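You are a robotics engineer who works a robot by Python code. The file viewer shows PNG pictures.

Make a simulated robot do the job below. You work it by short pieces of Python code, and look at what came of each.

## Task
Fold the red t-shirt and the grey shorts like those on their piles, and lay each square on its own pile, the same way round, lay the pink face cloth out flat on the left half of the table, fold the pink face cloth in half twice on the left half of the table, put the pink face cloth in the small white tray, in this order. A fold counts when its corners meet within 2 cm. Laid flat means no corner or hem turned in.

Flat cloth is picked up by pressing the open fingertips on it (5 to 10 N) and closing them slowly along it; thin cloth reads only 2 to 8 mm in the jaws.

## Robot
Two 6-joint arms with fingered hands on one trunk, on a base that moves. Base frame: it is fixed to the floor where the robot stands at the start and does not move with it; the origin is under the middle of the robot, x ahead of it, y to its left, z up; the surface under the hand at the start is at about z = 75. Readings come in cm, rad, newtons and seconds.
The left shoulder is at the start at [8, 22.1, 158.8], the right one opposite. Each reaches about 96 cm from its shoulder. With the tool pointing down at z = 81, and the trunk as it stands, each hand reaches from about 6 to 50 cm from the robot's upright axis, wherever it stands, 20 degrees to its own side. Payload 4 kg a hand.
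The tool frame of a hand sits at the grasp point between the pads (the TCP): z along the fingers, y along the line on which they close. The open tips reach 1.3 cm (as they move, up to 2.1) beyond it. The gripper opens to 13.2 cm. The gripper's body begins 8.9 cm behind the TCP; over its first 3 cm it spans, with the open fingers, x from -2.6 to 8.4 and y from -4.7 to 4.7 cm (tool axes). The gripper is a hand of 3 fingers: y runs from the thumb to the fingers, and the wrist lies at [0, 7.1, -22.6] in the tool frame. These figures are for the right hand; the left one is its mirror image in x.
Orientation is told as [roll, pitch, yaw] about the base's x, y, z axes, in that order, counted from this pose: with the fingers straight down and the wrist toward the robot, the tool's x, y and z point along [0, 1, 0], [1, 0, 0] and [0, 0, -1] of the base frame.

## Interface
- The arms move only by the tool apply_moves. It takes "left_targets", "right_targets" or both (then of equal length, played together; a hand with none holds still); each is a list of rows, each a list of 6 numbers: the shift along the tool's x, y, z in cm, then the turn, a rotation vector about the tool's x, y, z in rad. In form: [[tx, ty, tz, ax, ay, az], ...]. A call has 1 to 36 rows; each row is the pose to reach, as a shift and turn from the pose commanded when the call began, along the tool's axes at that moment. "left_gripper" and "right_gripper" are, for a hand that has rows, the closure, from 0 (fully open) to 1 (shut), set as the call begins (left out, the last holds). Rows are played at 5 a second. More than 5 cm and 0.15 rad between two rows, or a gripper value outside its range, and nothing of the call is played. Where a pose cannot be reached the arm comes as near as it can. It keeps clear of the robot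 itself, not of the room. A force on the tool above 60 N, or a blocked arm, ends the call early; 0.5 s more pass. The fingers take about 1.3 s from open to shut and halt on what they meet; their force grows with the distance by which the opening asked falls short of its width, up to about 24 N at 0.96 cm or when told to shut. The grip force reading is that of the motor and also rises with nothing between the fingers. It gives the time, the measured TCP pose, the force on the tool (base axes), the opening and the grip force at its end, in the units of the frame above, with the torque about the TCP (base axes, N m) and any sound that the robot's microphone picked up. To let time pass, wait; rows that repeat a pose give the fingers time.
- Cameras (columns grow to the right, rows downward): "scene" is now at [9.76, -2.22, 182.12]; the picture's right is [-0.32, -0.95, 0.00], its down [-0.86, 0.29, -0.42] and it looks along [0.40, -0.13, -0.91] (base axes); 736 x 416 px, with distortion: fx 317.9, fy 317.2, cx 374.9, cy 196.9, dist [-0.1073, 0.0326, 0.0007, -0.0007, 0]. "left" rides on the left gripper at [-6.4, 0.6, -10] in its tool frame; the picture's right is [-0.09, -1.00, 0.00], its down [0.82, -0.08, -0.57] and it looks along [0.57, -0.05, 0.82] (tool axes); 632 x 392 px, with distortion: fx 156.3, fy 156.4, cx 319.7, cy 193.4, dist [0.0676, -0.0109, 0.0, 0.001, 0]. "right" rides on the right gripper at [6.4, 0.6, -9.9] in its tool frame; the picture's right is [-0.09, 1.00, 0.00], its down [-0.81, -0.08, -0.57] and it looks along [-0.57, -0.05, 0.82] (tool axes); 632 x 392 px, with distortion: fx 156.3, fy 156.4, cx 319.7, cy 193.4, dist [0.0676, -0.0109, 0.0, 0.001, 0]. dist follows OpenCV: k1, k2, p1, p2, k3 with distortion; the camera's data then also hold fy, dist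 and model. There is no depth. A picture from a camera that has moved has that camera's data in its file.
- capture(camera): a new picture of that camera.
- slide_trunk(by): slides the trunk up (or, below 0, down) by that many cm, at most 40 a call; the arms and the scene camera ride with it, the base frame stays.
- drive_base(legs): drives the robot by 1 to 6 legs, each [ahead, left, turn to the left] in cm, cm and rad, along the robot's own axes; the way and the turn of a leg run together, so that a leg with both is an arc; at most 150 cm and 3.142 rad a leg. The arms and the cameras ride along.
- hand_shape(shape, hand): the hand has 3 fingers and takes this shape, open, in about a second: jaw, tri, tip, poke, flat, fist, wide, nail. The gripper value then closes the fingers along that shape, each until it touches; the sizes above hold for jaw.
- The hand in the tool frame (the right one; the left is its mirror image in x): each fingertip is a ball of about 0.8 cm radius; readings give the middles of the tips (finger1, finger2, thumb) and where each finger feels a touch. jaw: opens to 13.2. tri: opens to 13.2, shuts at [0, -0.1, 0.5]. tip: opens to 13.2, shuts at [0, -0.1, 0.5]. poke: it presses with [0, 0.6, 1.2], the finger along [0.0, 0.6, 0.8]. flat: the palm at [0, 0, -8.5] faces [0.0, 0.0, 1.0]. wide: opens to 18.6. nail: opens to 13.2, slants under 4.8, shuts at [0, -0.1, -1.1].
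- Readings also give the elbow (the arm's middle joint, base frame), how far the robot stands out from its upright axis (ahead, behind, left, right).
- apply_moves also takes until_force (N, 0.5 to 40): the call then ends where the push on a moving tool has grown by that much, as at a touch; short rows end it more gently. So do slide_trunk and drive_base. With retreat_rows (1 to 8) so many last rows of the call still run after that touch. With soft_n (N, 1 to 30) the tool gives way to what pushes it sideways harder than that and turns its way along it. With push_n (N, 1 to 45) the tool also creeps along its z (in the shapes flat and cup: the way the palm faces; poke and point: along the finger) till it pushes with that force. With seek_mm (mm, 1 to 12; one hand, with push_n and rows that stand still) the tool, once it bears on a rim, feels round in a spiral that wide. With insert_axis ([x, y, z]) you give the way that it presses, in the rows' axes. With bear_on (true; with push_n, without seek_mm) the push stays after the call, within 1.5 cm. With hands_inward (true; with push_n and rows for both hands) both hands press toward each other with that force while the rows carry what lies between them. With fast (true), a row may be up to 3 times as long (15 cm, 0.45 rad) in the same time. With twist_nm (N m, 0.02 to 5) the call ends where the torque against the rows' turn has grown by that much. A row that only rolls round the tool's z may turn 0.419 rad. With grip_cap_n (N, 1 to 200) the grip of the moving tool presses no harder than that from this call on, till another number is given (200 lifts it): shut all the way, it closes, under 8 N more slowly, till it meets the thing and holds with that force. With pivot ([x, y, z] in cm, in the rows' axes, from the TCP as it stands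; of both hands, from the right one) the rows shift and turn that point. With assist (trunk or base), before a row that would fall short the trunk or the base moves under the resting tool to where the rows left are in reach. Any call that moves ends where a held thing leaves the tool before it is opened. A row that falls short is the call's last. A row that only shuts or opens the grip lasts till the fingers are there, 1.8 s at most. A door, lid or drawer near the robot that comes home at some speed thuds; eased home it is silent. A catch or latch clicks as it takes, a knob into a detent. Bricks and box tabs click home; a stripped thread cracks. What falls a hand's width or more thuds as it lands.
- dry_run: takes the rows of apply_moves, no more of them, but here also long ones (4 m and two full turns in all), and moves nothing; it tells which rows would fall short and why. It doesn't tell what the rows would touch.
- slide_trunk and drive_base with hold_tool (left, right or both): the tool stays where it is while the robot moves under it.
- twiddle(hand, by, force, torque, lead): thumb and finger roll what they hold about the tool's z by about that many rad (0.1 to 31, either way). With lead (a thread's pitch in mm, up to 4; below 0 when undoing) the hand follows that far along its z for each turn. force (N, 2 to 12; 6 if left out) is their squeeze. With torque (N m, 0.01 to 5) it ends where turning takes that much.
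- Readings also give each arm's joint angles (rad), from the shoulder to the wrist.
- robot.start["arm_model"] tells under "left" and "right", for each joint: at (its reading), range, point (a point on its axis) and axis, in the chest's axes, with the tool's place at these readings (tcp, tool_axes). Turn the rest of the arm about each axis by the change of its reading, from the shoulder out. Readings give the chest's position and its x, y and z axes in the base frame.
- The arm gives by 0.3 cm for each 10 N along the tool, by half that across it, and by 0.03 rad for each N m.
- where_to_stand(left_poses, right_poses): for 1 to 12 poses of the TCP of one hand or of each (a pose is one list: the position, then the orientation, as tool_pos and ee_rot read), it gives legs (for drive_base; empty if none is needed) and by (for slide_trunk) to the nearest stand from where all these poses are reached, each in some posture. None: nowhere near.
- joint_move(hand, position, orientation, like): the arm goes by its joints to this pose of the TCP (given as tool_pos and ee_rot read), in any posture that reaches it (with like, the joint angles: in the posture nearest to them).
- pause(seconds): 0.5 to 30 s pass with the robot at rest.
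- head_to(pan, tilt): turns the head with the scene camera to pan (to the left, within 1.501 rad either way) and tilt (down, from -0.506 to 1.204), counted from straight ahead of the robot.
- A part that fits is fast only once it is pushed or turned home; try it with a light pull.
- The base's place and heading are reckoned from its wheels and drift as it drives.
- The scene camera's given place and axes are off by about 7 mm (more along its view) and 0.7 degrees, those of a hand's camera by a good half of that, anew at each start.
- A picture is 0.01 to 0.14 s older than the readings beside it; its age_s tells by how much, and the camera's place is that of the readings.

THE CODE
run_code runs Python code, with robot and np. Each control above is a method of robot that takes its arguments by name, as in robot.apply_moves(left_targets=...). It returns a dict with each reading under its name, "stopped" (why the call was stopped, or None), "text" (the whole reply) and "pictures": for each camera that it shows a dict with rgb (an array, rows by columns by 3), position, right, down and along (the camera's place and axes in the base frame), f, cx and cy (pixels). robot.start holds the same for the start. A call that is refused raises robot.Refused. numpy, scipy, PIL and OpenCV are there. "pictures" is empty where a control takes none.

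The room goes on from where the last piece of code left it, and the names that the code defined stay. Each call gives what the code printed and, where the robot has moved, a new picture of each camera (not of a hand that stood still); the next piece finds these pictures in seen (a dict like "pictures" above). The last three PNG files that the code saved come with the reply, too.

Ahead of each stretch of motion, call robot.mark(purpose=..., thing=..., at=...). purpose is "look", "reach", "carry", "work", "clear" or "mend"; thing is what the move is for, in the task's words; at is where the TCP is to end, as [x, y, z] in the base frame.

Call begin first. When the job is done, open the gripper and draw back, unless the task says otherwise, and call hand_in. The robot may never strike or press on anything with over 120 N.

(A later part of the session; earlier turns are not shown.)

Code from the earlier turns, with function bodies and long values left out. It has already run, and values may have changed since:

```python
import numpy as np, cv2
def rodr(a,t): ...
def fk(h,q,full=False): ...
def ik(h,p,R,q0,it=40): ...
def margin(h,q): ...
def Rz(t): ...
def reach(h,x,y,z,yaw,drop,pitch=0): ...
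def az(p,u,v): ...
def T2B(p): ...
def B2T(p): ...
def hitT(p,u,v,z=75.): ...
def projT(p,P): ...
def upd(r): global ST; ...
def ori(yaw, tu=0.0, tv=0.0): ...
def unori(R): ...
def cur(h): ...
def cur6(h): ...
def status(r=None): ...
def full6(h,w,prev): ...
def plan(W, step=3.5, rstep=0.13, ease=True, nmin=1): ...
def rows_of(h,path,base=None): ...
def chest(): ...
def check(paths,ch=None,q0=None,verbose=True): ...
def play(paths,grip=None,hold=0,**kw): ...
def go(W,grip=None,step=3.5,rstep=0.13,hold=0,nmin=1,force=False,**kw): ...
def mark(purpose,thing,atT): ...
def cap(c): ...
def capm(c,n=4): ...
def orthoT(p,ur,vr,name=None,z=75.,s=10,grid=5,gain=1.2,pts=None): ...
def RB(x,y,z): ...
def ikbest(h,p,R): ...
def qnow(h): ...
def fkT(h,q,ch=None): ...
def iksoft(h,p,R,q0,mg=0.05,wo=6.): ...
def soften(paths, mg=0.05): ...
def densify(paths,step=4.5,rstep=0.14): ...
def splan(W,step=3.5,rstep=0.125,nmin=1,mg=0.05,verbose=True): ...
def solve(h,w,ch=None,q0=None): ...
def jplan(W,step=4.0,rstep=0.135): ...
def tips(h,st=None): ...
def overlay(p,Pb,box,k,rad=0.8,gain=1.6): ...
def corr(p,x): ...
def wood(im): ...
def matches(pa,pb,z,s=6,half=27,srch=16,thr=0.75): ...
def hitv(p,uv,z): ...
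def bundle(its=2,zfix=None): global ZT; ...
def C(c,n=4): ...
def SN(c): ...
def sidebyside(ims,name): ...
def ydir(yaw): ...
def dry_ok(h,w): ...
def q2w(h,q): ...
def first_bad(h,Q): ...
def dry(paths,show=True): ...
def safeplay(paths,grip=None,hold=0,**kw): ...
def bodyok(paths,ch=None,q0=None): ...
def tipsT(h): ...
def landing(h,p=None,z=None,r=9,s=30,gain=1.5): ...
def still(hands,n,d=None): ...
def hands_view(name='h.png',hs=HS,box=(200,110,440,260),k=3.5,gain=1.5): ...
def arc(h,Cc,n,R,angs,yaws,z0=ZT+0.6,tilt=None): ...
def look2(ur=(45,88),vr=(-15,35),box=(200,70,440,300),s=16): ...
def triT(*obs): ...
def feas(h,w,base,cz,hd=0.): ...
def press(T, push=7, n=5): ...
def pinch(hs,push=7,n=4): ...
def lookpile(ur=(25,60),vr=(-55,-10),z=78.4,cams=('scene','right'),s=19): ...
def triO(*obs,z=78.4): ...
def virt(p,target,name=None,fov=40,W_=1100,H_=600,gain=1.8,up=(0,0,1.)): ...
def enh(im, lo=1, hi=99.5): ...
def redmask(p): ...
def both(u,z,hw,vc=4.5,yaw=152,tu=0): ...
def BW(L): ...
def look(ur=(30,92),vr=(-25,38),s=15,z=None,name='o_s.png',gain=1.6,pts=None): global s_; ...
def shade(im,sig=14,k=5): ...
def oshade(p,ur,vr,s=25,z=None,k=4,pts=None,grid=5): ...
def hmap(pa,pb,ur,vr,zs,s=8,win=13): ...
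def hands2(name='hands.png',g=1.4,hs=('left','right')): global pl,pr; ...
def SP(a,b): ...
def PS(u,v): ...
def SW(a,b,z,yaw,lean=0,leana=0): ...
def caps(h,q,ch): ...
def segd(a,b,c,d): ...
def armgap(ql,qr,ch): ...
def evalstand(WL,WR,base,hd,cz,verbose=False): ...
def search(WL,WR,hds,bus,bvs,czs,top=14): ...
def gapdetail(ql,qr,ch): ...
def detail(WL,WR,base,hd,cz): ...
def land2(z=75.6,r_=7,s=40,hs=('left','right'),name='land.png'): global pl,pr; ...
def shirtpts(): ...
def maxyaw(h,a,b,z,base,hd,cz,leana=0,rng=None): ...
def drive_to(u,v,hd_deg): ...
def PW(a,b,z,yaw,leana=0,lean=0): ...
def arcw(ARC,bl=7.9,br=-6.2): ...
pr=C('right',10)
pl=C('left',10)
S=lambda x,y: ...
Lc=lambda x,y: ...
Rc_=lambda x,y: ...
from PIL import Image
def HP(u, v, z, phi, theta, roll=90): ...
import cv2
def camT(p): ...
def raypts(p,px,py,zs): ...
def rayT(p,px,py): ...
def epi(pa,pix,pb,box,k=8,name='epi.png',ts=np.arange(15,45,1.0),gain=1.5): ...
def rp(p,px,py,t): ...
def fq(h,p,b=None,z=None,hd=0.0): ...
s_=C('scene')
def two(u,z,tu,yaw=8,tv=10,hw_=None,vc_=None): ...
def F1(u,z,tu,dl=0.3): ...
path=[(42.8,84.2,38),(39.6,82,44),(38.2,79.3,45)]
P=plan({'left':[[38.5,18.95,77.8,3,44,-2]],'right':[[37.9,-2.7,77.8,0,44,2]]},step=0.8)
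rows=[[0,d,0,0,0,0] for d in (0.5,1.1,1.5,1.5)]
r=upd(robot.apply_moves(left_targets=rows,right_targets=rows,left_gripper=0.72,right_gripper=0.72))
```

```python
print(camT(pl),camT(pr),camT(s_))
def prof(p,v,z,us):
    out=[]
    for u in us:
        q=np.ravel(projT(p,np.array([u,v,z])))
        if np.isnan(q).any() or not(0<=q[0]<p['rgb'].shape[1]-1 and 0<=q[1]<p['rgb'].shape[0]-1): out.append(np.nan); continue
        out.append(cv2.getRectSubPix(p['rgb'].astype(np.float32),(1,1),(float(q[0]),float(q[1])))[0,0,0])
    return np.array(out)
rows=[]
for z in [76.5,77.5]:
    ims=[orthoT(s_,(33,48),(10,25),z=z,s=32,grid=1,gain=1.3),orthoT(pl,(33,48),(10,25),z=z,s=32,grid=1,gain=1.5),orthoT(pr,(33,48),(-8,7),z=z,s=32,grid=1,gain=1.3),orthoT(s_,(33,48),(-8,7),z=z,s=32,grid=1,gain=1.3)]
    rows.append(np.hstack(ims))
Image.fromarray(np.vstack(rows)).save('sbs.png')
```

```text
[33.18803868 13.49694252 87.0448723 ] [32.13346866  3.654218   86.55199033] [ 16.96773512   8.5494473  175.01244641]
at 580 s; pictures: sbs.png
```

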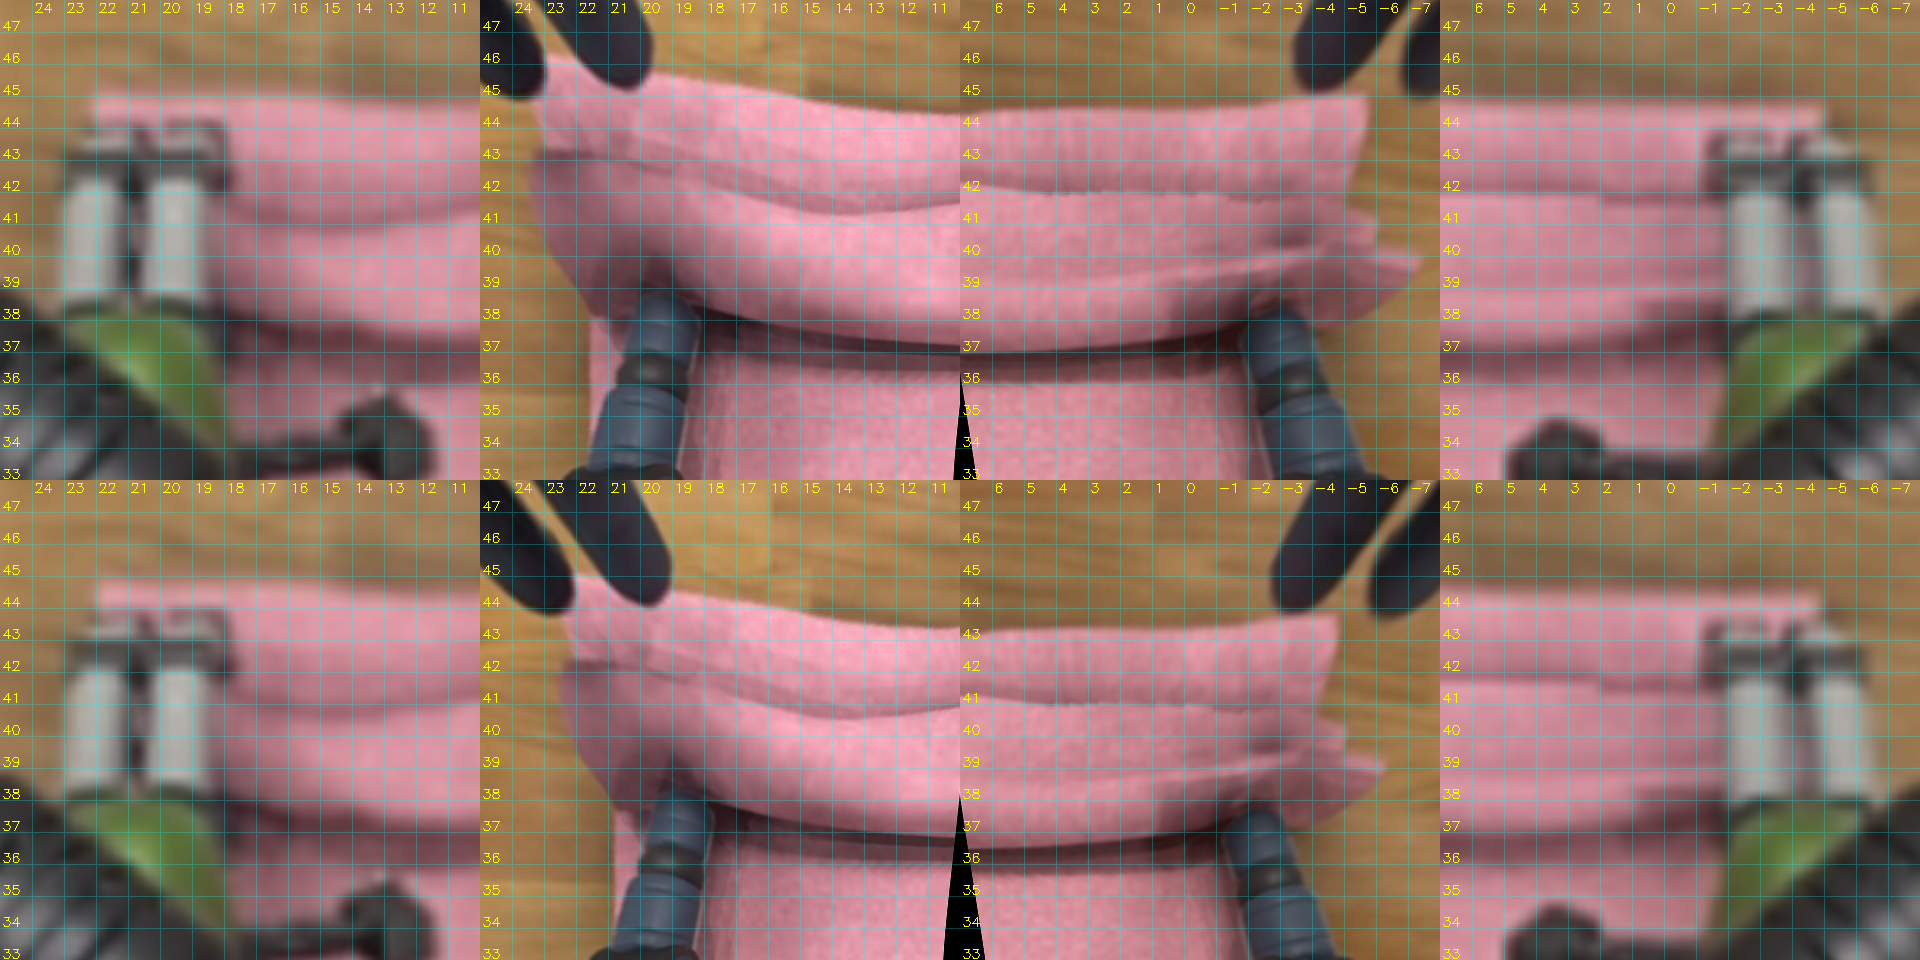

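```python
mark('mend','pink face cloth',[34.5,8.3,78.9])
def tool_axes(p6):
    from scipy.spatial.transform import Rotation as Ro
    R0=np.array([[0,1,0],[1,0,0],[0,0,-1]],float).T
    tu,tv=np.radians(p6[4]),np.radians(p6[5])
    Rl=Ro.from_rotvec([tv,-tu,0]).as_matrix()
    return Rl@Ro.from_euler('z',p6[3],degrees=True).as_matrix()@R0
for h,key in (('left','left_fingertips'),('right','right_fingertips')):
    p=cur6(h); print(h,np.round(np.array(p[:3])+tool_axes(p)@np.array(r[key][2]),2),np.round(tipsT(h)[2],2))
thL=np.array(r['left_fingertips'][2]); thR=np.array(r['right_fingertips'][2])
def at(tip,pos,yaw,tu,tv):
    p=[0,0,0,yaw,tu,tv]; q=np.array(pos)-tool_axes(p)@tip
    return [*q,yaw,tu,tv]
def TH2(u,z,tu): return at(thL,[u,18.3,z],4,tu,-4),at(thR,[u,-1.8,z-0.1],-2,tu,4)
path=[(36.6,77.2,42),(36.8,79.2,36),(39.5,79.8,29),(41.0,79.0,26),(41.0,77.3,25)]
P=plan({'left':[TH2(*p)[0] for p in path],'right':[TH2(*p)[1] for p in path]},step=1.0)
c=check(P); print(bodyok(P))
ql,qr=c['left'][0],c['right'][0]
print([gapdetail(a,b,chest())[0] for a,b in list(zip(ql,qr))[::4]])
r=safeplay(P)
status(); print(tipsT('left')[2],tipsT('right')[2])
hands2()
```

```text
left [37.81 18.81 76.57] [37.81 18.81 76.57]
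right [37.58 -2.63 76.56] [37.58 -2.63 76.56]
 chk left n 12 err 0.02 margin [1.19 0.63 0.74 2.66 0.41 2.31] maxdq [0.06 0.04 0.04 0.04 0.1  0.06] |q5|min 1.11 elbow zmin 113 qend [-0.39 -0.28  1.64  0.2  -1.57  0.41]
 chk right n 12 err 0.02 margin [1.19 0.63 0.74 2.69 0.4  2.33] maxdq [0.06 0.04 0.04 0.05 0.1  0.06] |q5|min 1.13 elbow zmin 113 qend [-0.38 -0.28  1.64  0.18 -1.58  0.37]
True
[(4.3, 'cam', 'cam'), (3.9, 'cam', 'cam'), (3.9, 'cam', 'cam'), (3.9, 'cam', 'cam')]
t 583.8 stopped None base [8.3 8.4] -0.285 chest z 150.48
  left [43.2 18.7 78.8  4.1 25.2 -3.8] F [-0.1 -1.3  0.5] w 3.71 gf 0.1 q [-0.39 -0.28  1.63  0.2  -1.55  0.41]
  right [43.3 -2.  78.9 -1.8 25.   4.5] F [-0.8  1.1 -0.3] w 3.8 gf 0.0 q [-0.38 -0.28  1.64  0.18 -1.56  0.36]
[40.8581082  18.34179981 77.28614065] [40.97412082 -1.79870128 77.28894466]
at 584 s; pictures: scene, right, left, hands.png
```

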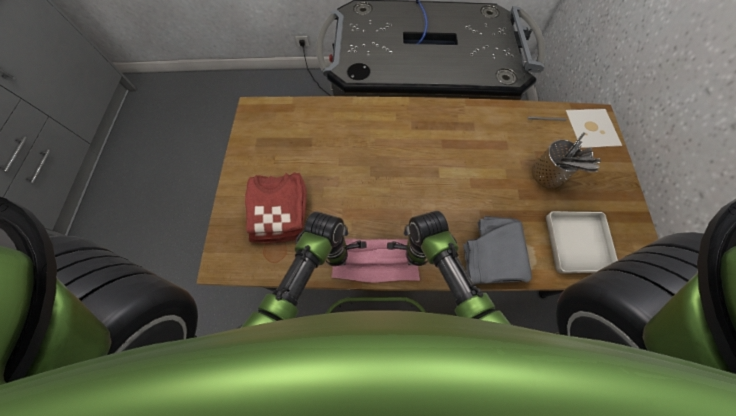

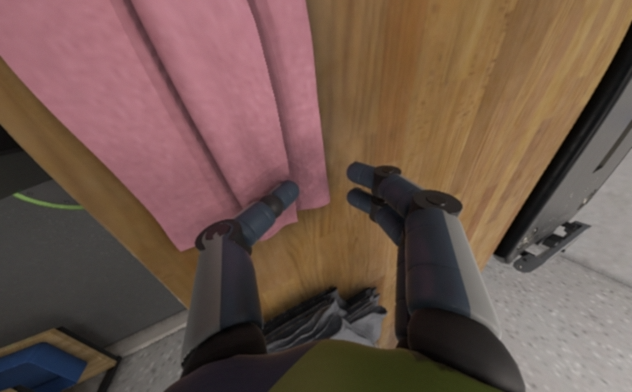

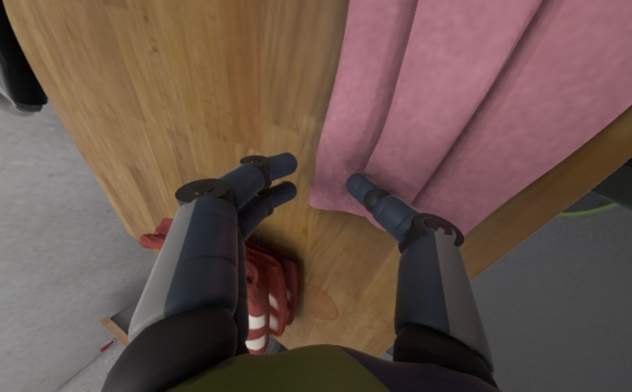

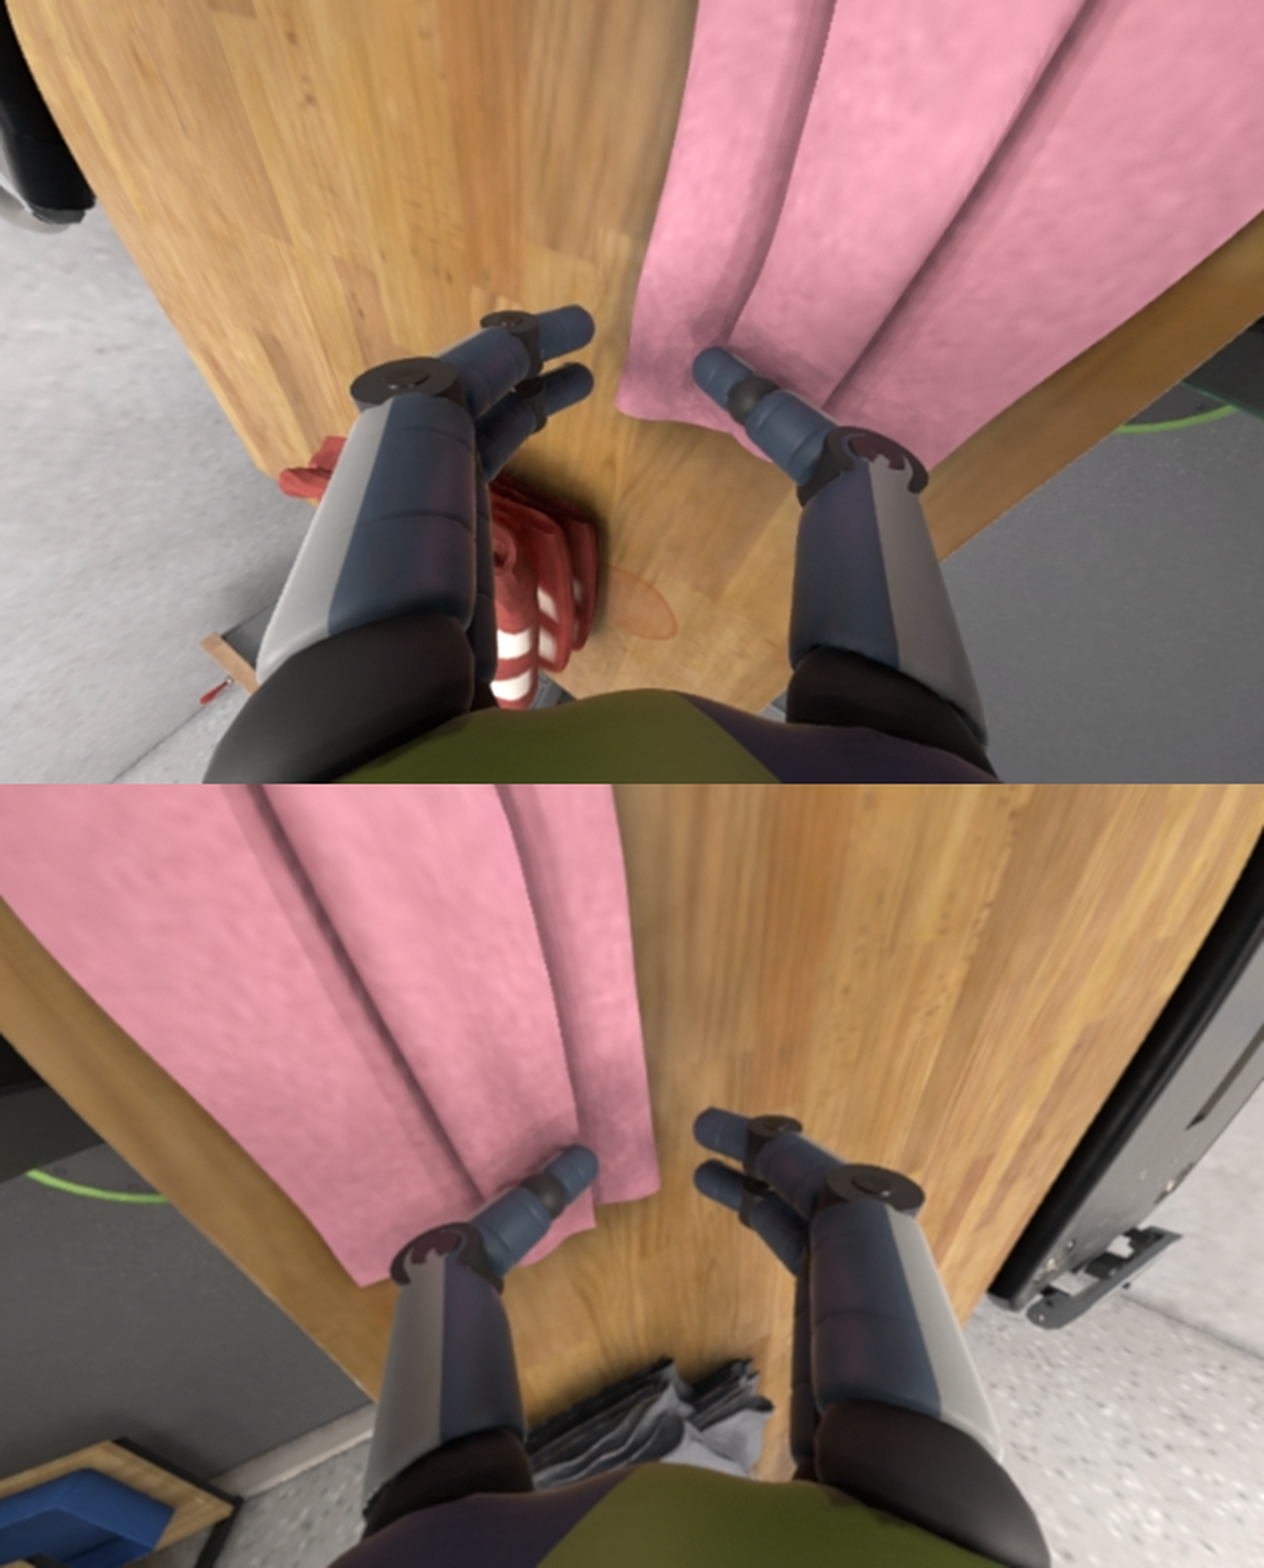

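```python
path=[(40.6,77.15,25),(37.0,77.15,25)]
P=plan({'left':[TH2(*p)[0] for p in path],'right':[TH2(*p)[1] for p in path]},step=0.6)
r=safeplay(P)
status(); print(tipsT('left')[2],tipsT('right')[2])
hands2()
look((24,56),(-10,26),26,z=76)
```

```text
t 586.1 stopped None base [8.3 8.4] -0.285 chest z 150.48
  left [39.5 18.5 78.8  3.6 24.6 -4.1] F [0.5 0.7 0.5] w 3.68 gf 0.1 q [-0.46 -0.36  1.69  0.21 -1.52  0.46]
  right [39.2 -2.  78.6 -1.6 24.9  4.1] F [1.7 0.4 1.1] w 3.62 gf 0.1 q [-0.46 -0.37  1.69  0.19 -1.52  0.43]
[37.14345457 18.34338258 77.27043899] [36.87559044 -1.90495857 77.1911846 ]
at 586 s; pictures: scene, right, left, hands.png, o_s.png
```

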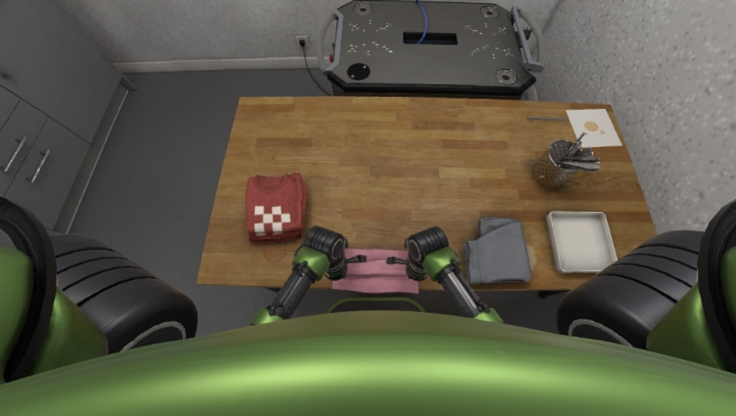

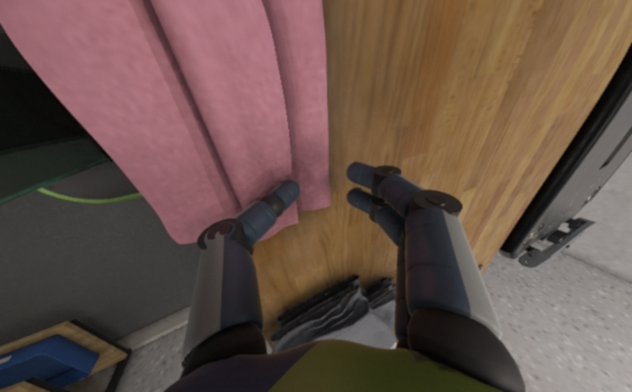

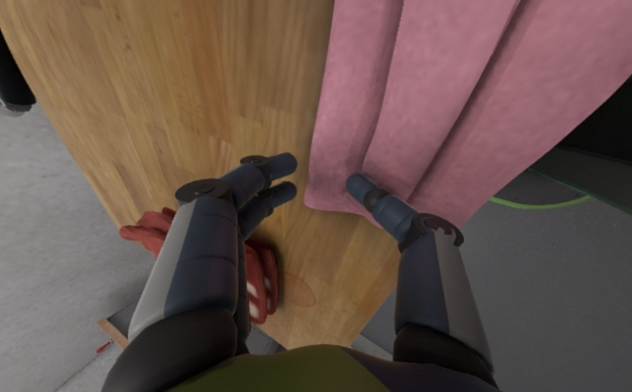

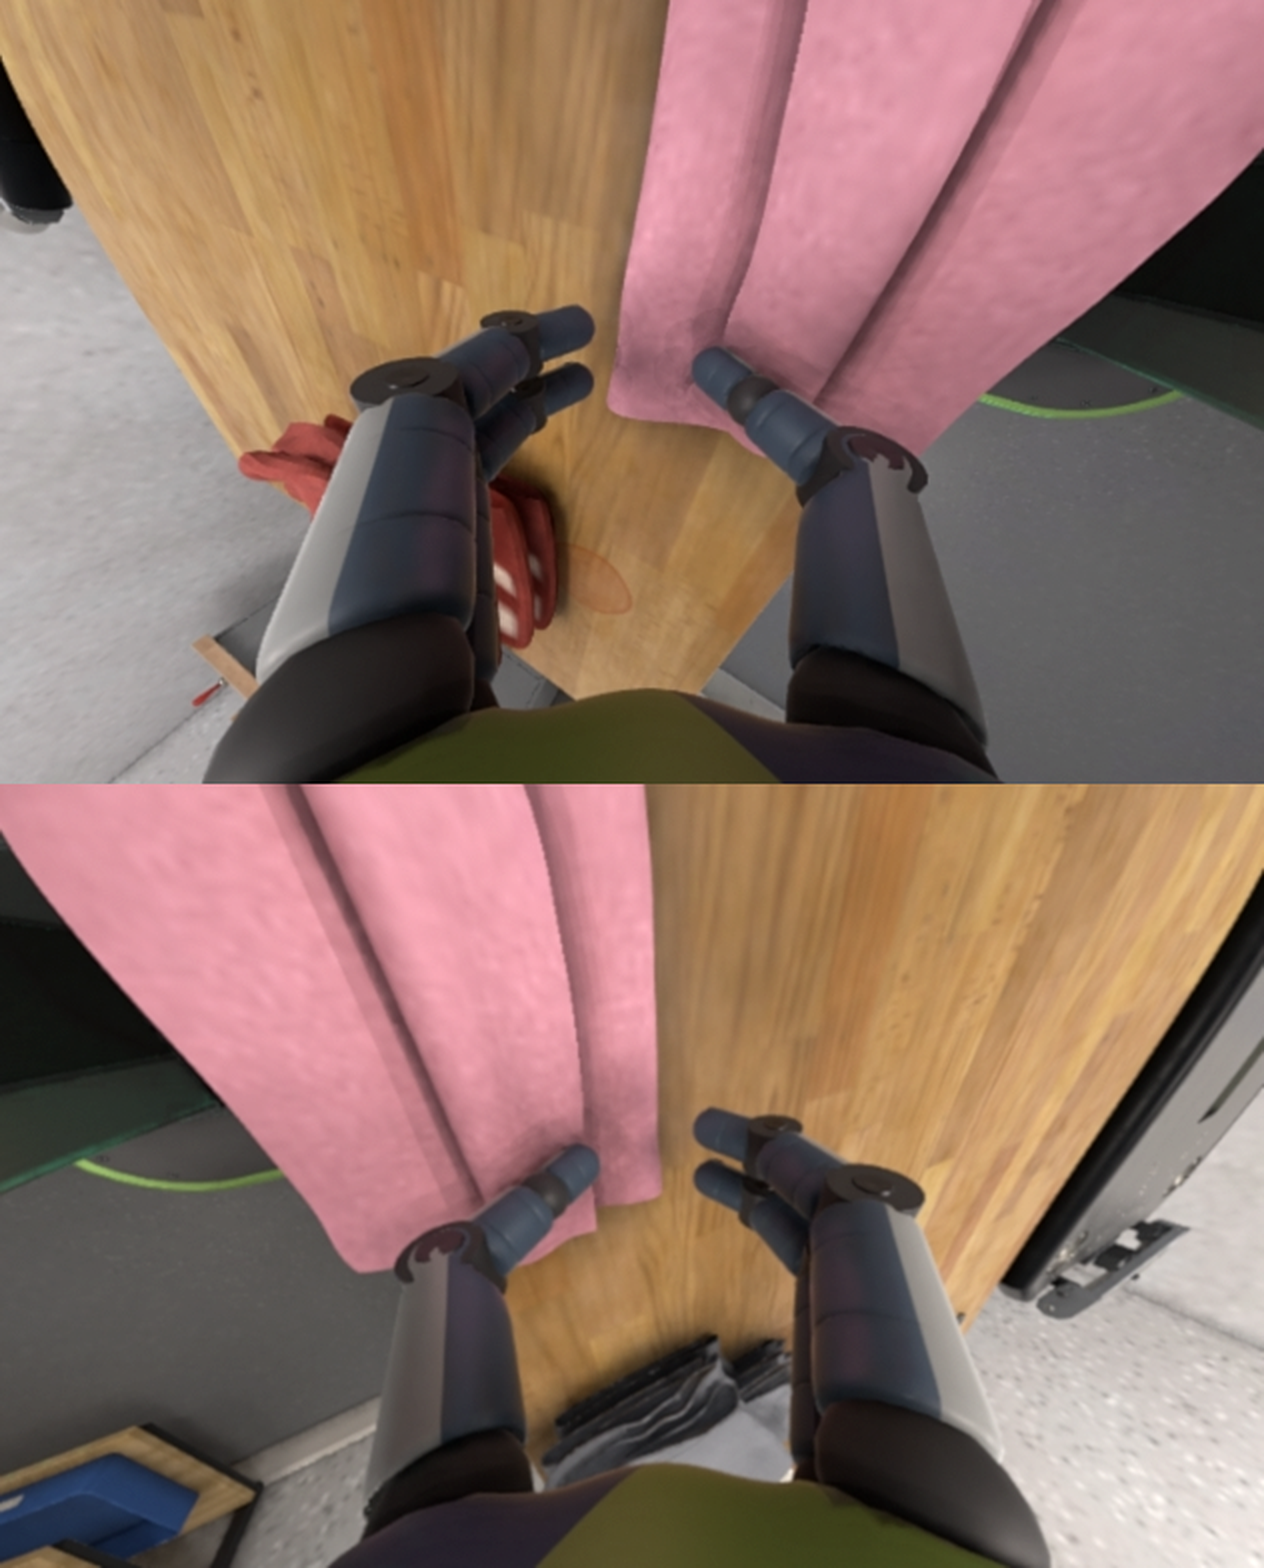

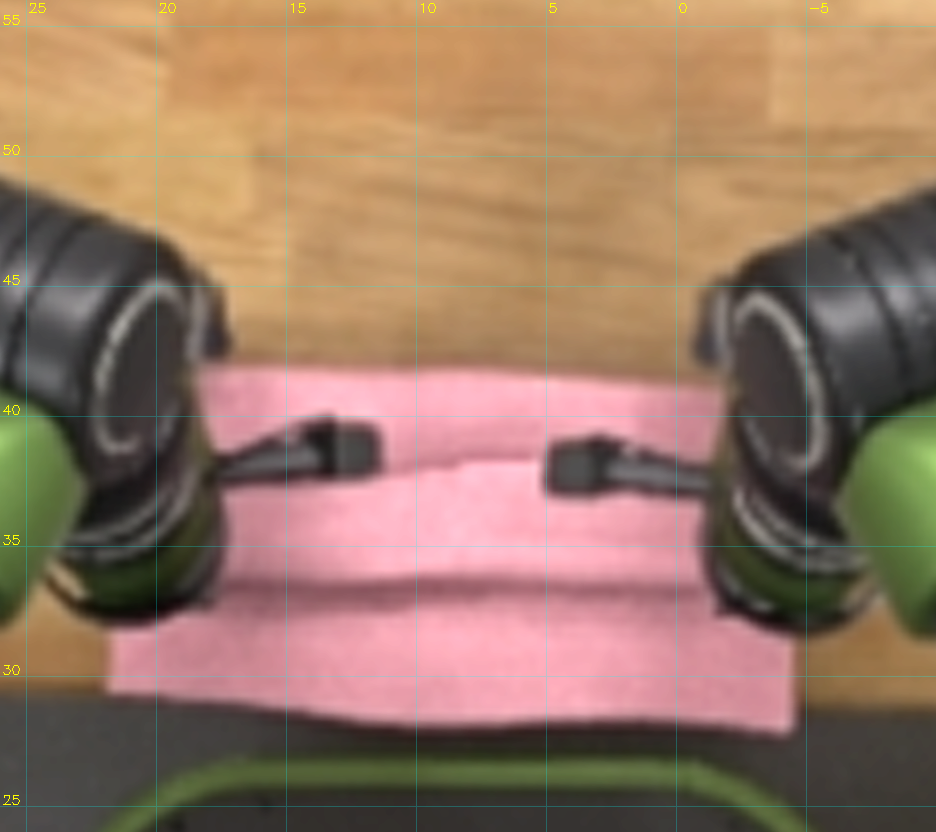

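```python
ims=[orthoT(pl,(27,45),(10,25),z=76.6,s=42,grid=1,gain=1.4),orthoT(pr,(27,45),(-8,7),z=76.6,s=42,grid=1,gain=1.3)]
sidebyside(ims,'sbs.png')
for z in [154,156,158]:
    print(z,[fq('left',p,(8.3,8.4),z) for p in ([39.4,18.3,76.9,3,0,-2],[39.4,18.3,76.9,3,-3,-2],[39.4,18.3,80,3,5,-2])])
```

```text
154 [(True, [-0.35, -0.05, 1.22, 0.29, -1.82, 0.37]), (True, [-0.34, -0.01, 1.17, 0.3, -1.86, 0.36]), (True, [-0.38, -0.14, 1.44, 0.28, -1.85, 0.41])]
156 [(True, [-0.35, -0.01, 1.12, 0.29, -1.75, 0.35]), (True, [-0.34, 0.03, 1.06, 0.3, -1.79, 0.34]), (True, [-0.38, -0.12, 1.35, 0.28, -1.78, 0.4])]
158 [(True, [-0.35, 0.03, 1.0, 0.28, -1.68, 0.33]), (True, [-0.34, 0.07, 0.93, 0.29, -1.71, 0.32]), (True, [-0.38, -0.09, 1.26, 0.27, -1.72, 0.38])]
at 586 s; pictures: sbs.png
```

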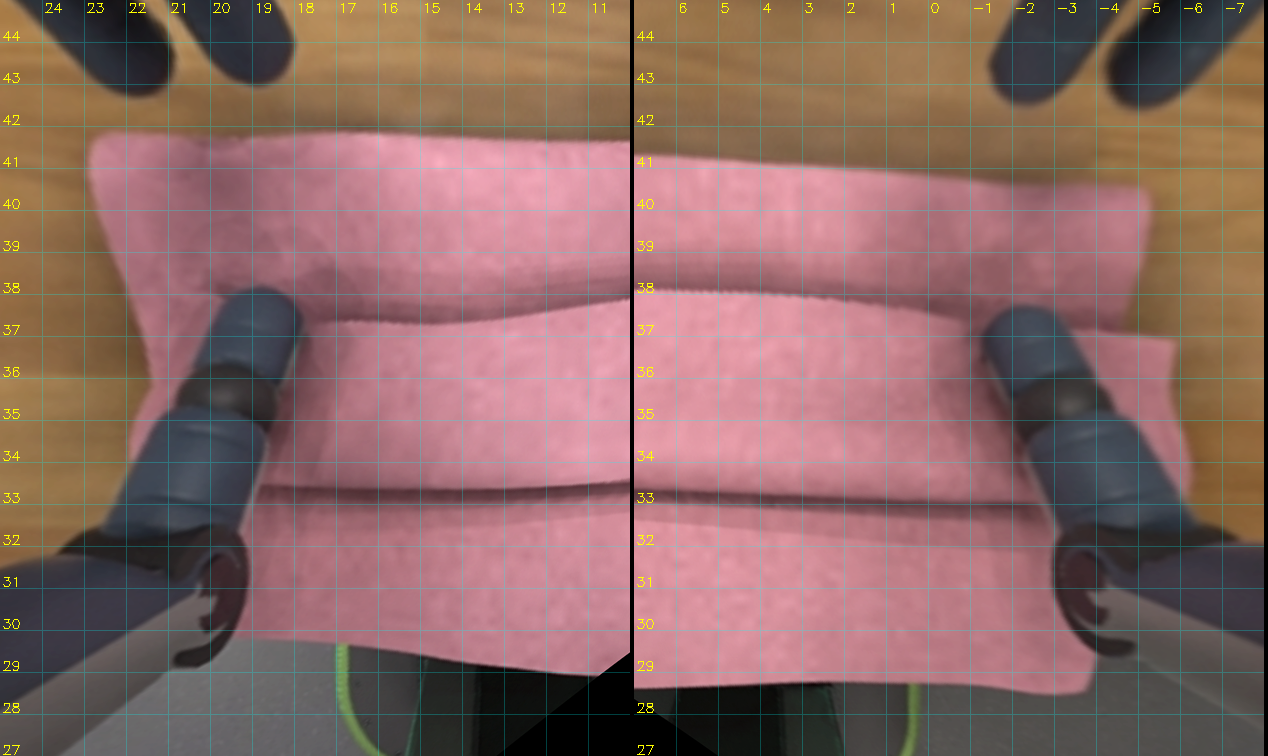

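```python
mark('mend','pink face cloth',[39,8.3,77.2])
r=upd(robot.slide_trunk(by=5.0))
WL=[[39.2,18.4,81,3,6,-2],[39.1,18.3,78.0,3,-5,-1]]
WR=[[38.7,-2.0,81,-2,6,2],[38.5,-2.0,78.0,-2,-5,1]]
P=plan({'left':WL,'right':WR},step=1.5)
c=check(P); print(bodyok(P))
ql,qr=c['left'][0],c['right'][0]
print([gapdetail(a,b,chest())[0] for a,b in list(zip(ql,qr))[::2]])
```

```text
chk left n 7 err 0.02 margin [1.42 0.82 0.89 2.56 0.14 2.55] maxdq [0.03 0.08 0.13 0.02 0.09 0.02] |q5|min 1.52 elbow zmin 118 qend [-0.35  0.01  1.12  0.3  -1.87  0.38]
 chk right n 7 err 0.02 margin [1.43 0.8  0.88 2.58 0.13 2.58] maxdq [0.03 0.08 0.13 0.02 0.1  0.02] |q5|min 1.52 elbow zmin 118 qend [-0.34 -0.01  1.15  0.28 -1.88  0.35]
True
[(3.9, 'cam', 'cam'), (3.4, 'cam', 'cam'), (2.9, 'cam', 'cam'), (2.6, 'cam', 'cam')]
at 587 s; pictures: scene, right, left
```

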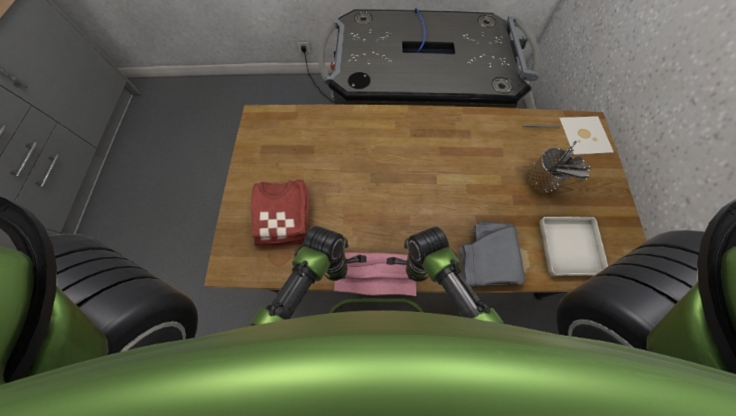

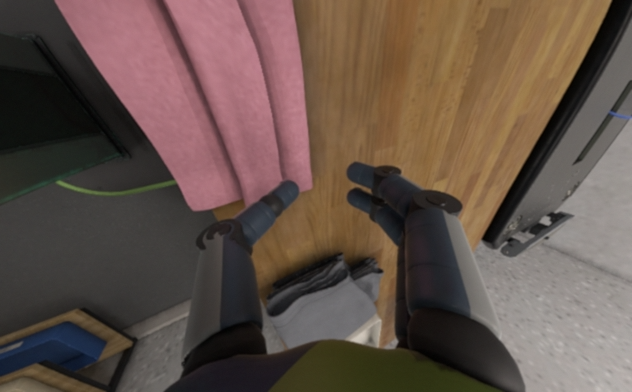

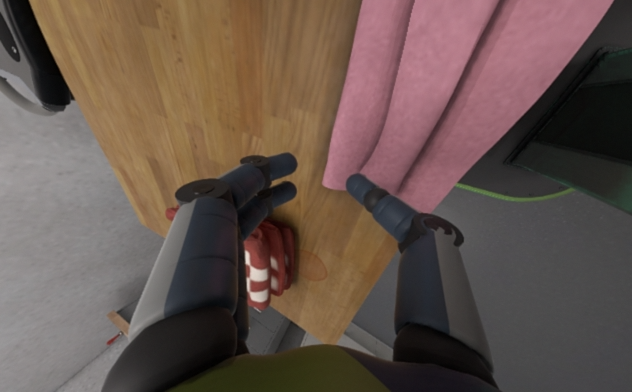

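```python
WL=[[39.2,18.7,81,3,6,-2],[39.1,18.7,78.0,3,-5,-1]]
WR=[[38.7,-2.3,81,-2,6,2],[38.5,-2.3,78.0,-2,-5,1]]
P=plan({'left':WL,'right':WR},step=1.5)
r=safeplay(P,grip={'left':0.94,'right':0.94})
r=press({'left':[39.1,18.7,77.4,3,-5,-1],'right':[38.5,-2.3,77.3,-2,-5,1]},push=2.5)
status(); print(tipsT('left'),tipsT('right'))
hands2(name='h0.png')
```

```text
t 590.7 stopped None base [8.3 8.4] -0.285 chest z 155.32
  left [39.1 18.8 77.3  2.7 -5.1 -1.1] F [0.1 0.3 1.3] w 0.78 gf 0.1 q [-0.34  0.03  1.07  0.29 -1.83  0.35]
  right [38.5 -2.2 77.2 -2.  -4.8  0.7] F [0.9 0.2 2.9] w 0.87 gf 0.0 q [-0.34  0.01  1.1   0.27 -1.84  0.34]
[[40.30310148 17.65420457 76.67711095]
 [40.17475902 20.10060063 76.64140984]
 [37.8367064  18.81156179 77.01596133]] [[39.73918039 -1.14213466 76.54632691]
 [39.65225846 -3.48115073 76.60589516]
 [37.16047218 -2.15355316 76.8708212 ]]
at 591 s; pictures: scene, right, left, h0.png
```

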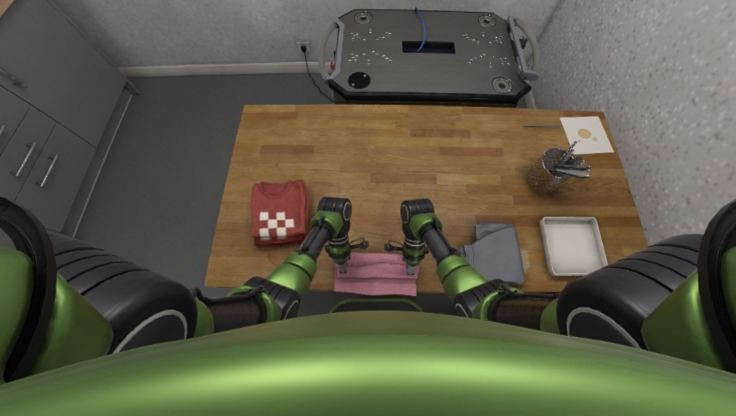

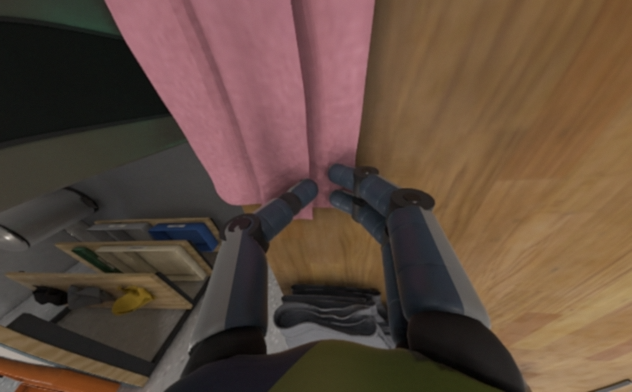

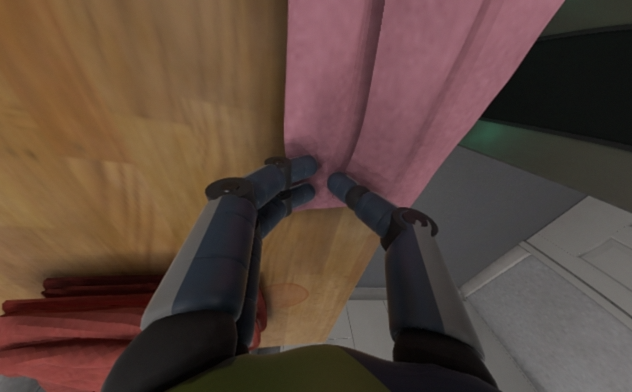

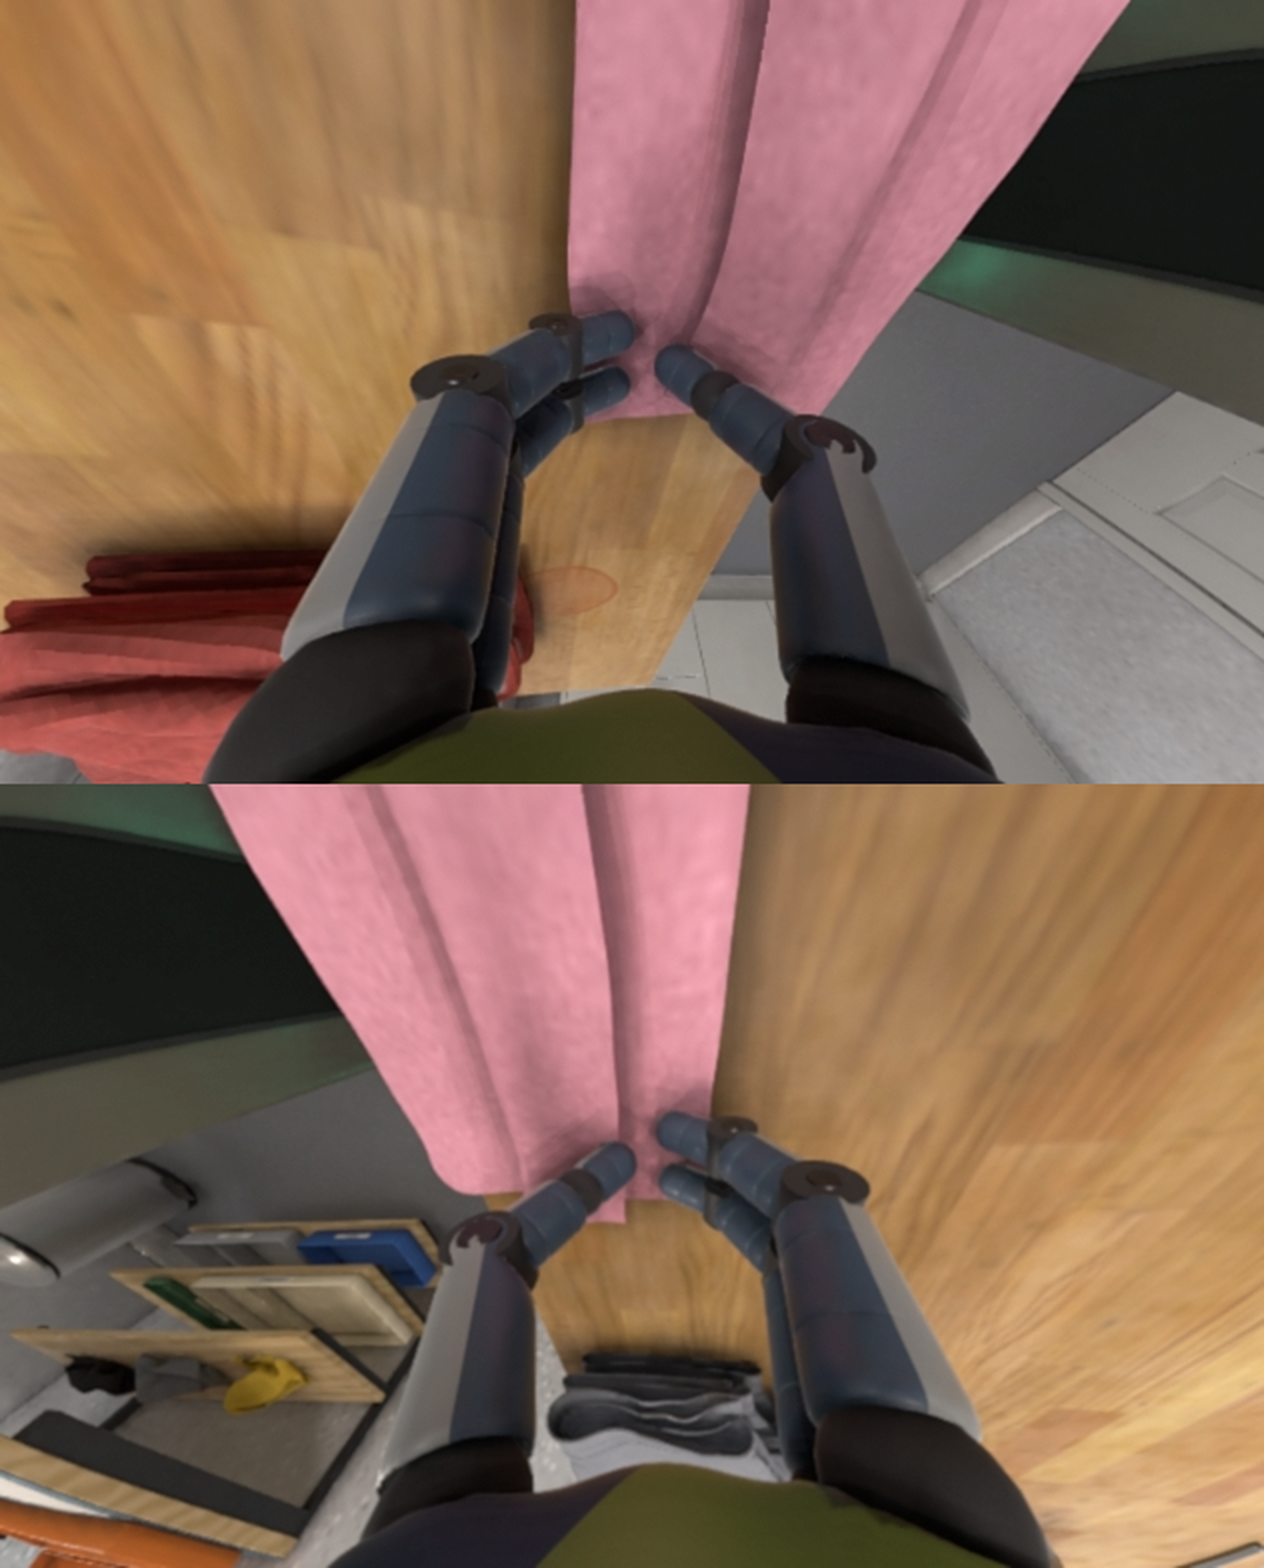

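```python
rows=[[0,0,0,-a,0,0] for a in (0.012,0.024,0.03,0.03)]
r=upd(robot.apply_moves(left_targets=rows,right_targets=rows,left_gripper=0.66,right_gripper=0.66,push_n=3))
status(); print(tipsT('left'),tipsT('right'))
hands2()
look((24,56),(-10,26),26,z=76)
```

```text
t 592.2 stopped None base [8.3 8.4] -0.285 chest z 155.31
  left [39.4 18.8 77.2  2.8 -3.2 -1. ] F [ 0.5 -0.8  0.1] w 3.2 gf 0.1 q [-0.34  0.01  1.1   0.28 -1.81  0.35]
  right [38.5 -2.2 77.1 -2.1 -3.5  0.7] F [ 0.3  0.5 -0.1] w 3.59 gf 10.5 q [-0.34 -0.01  1.12  0.27 -1.82  0.34]
[[41.56285719 17.64690892 76.73003408]
 [41.50033903 20.09570407 76.64006882]
 [37.3374853  18.67611595 77.00547057]] [[40.58228423 -1.07924164 76.68516898]
 [40.54762008 -3.49003552 76.71789939]
 [36.54887356 -2.15810819 77.26140274]]
at 593 s; pictures: scene, right, left, hands.png, o_s.png
```

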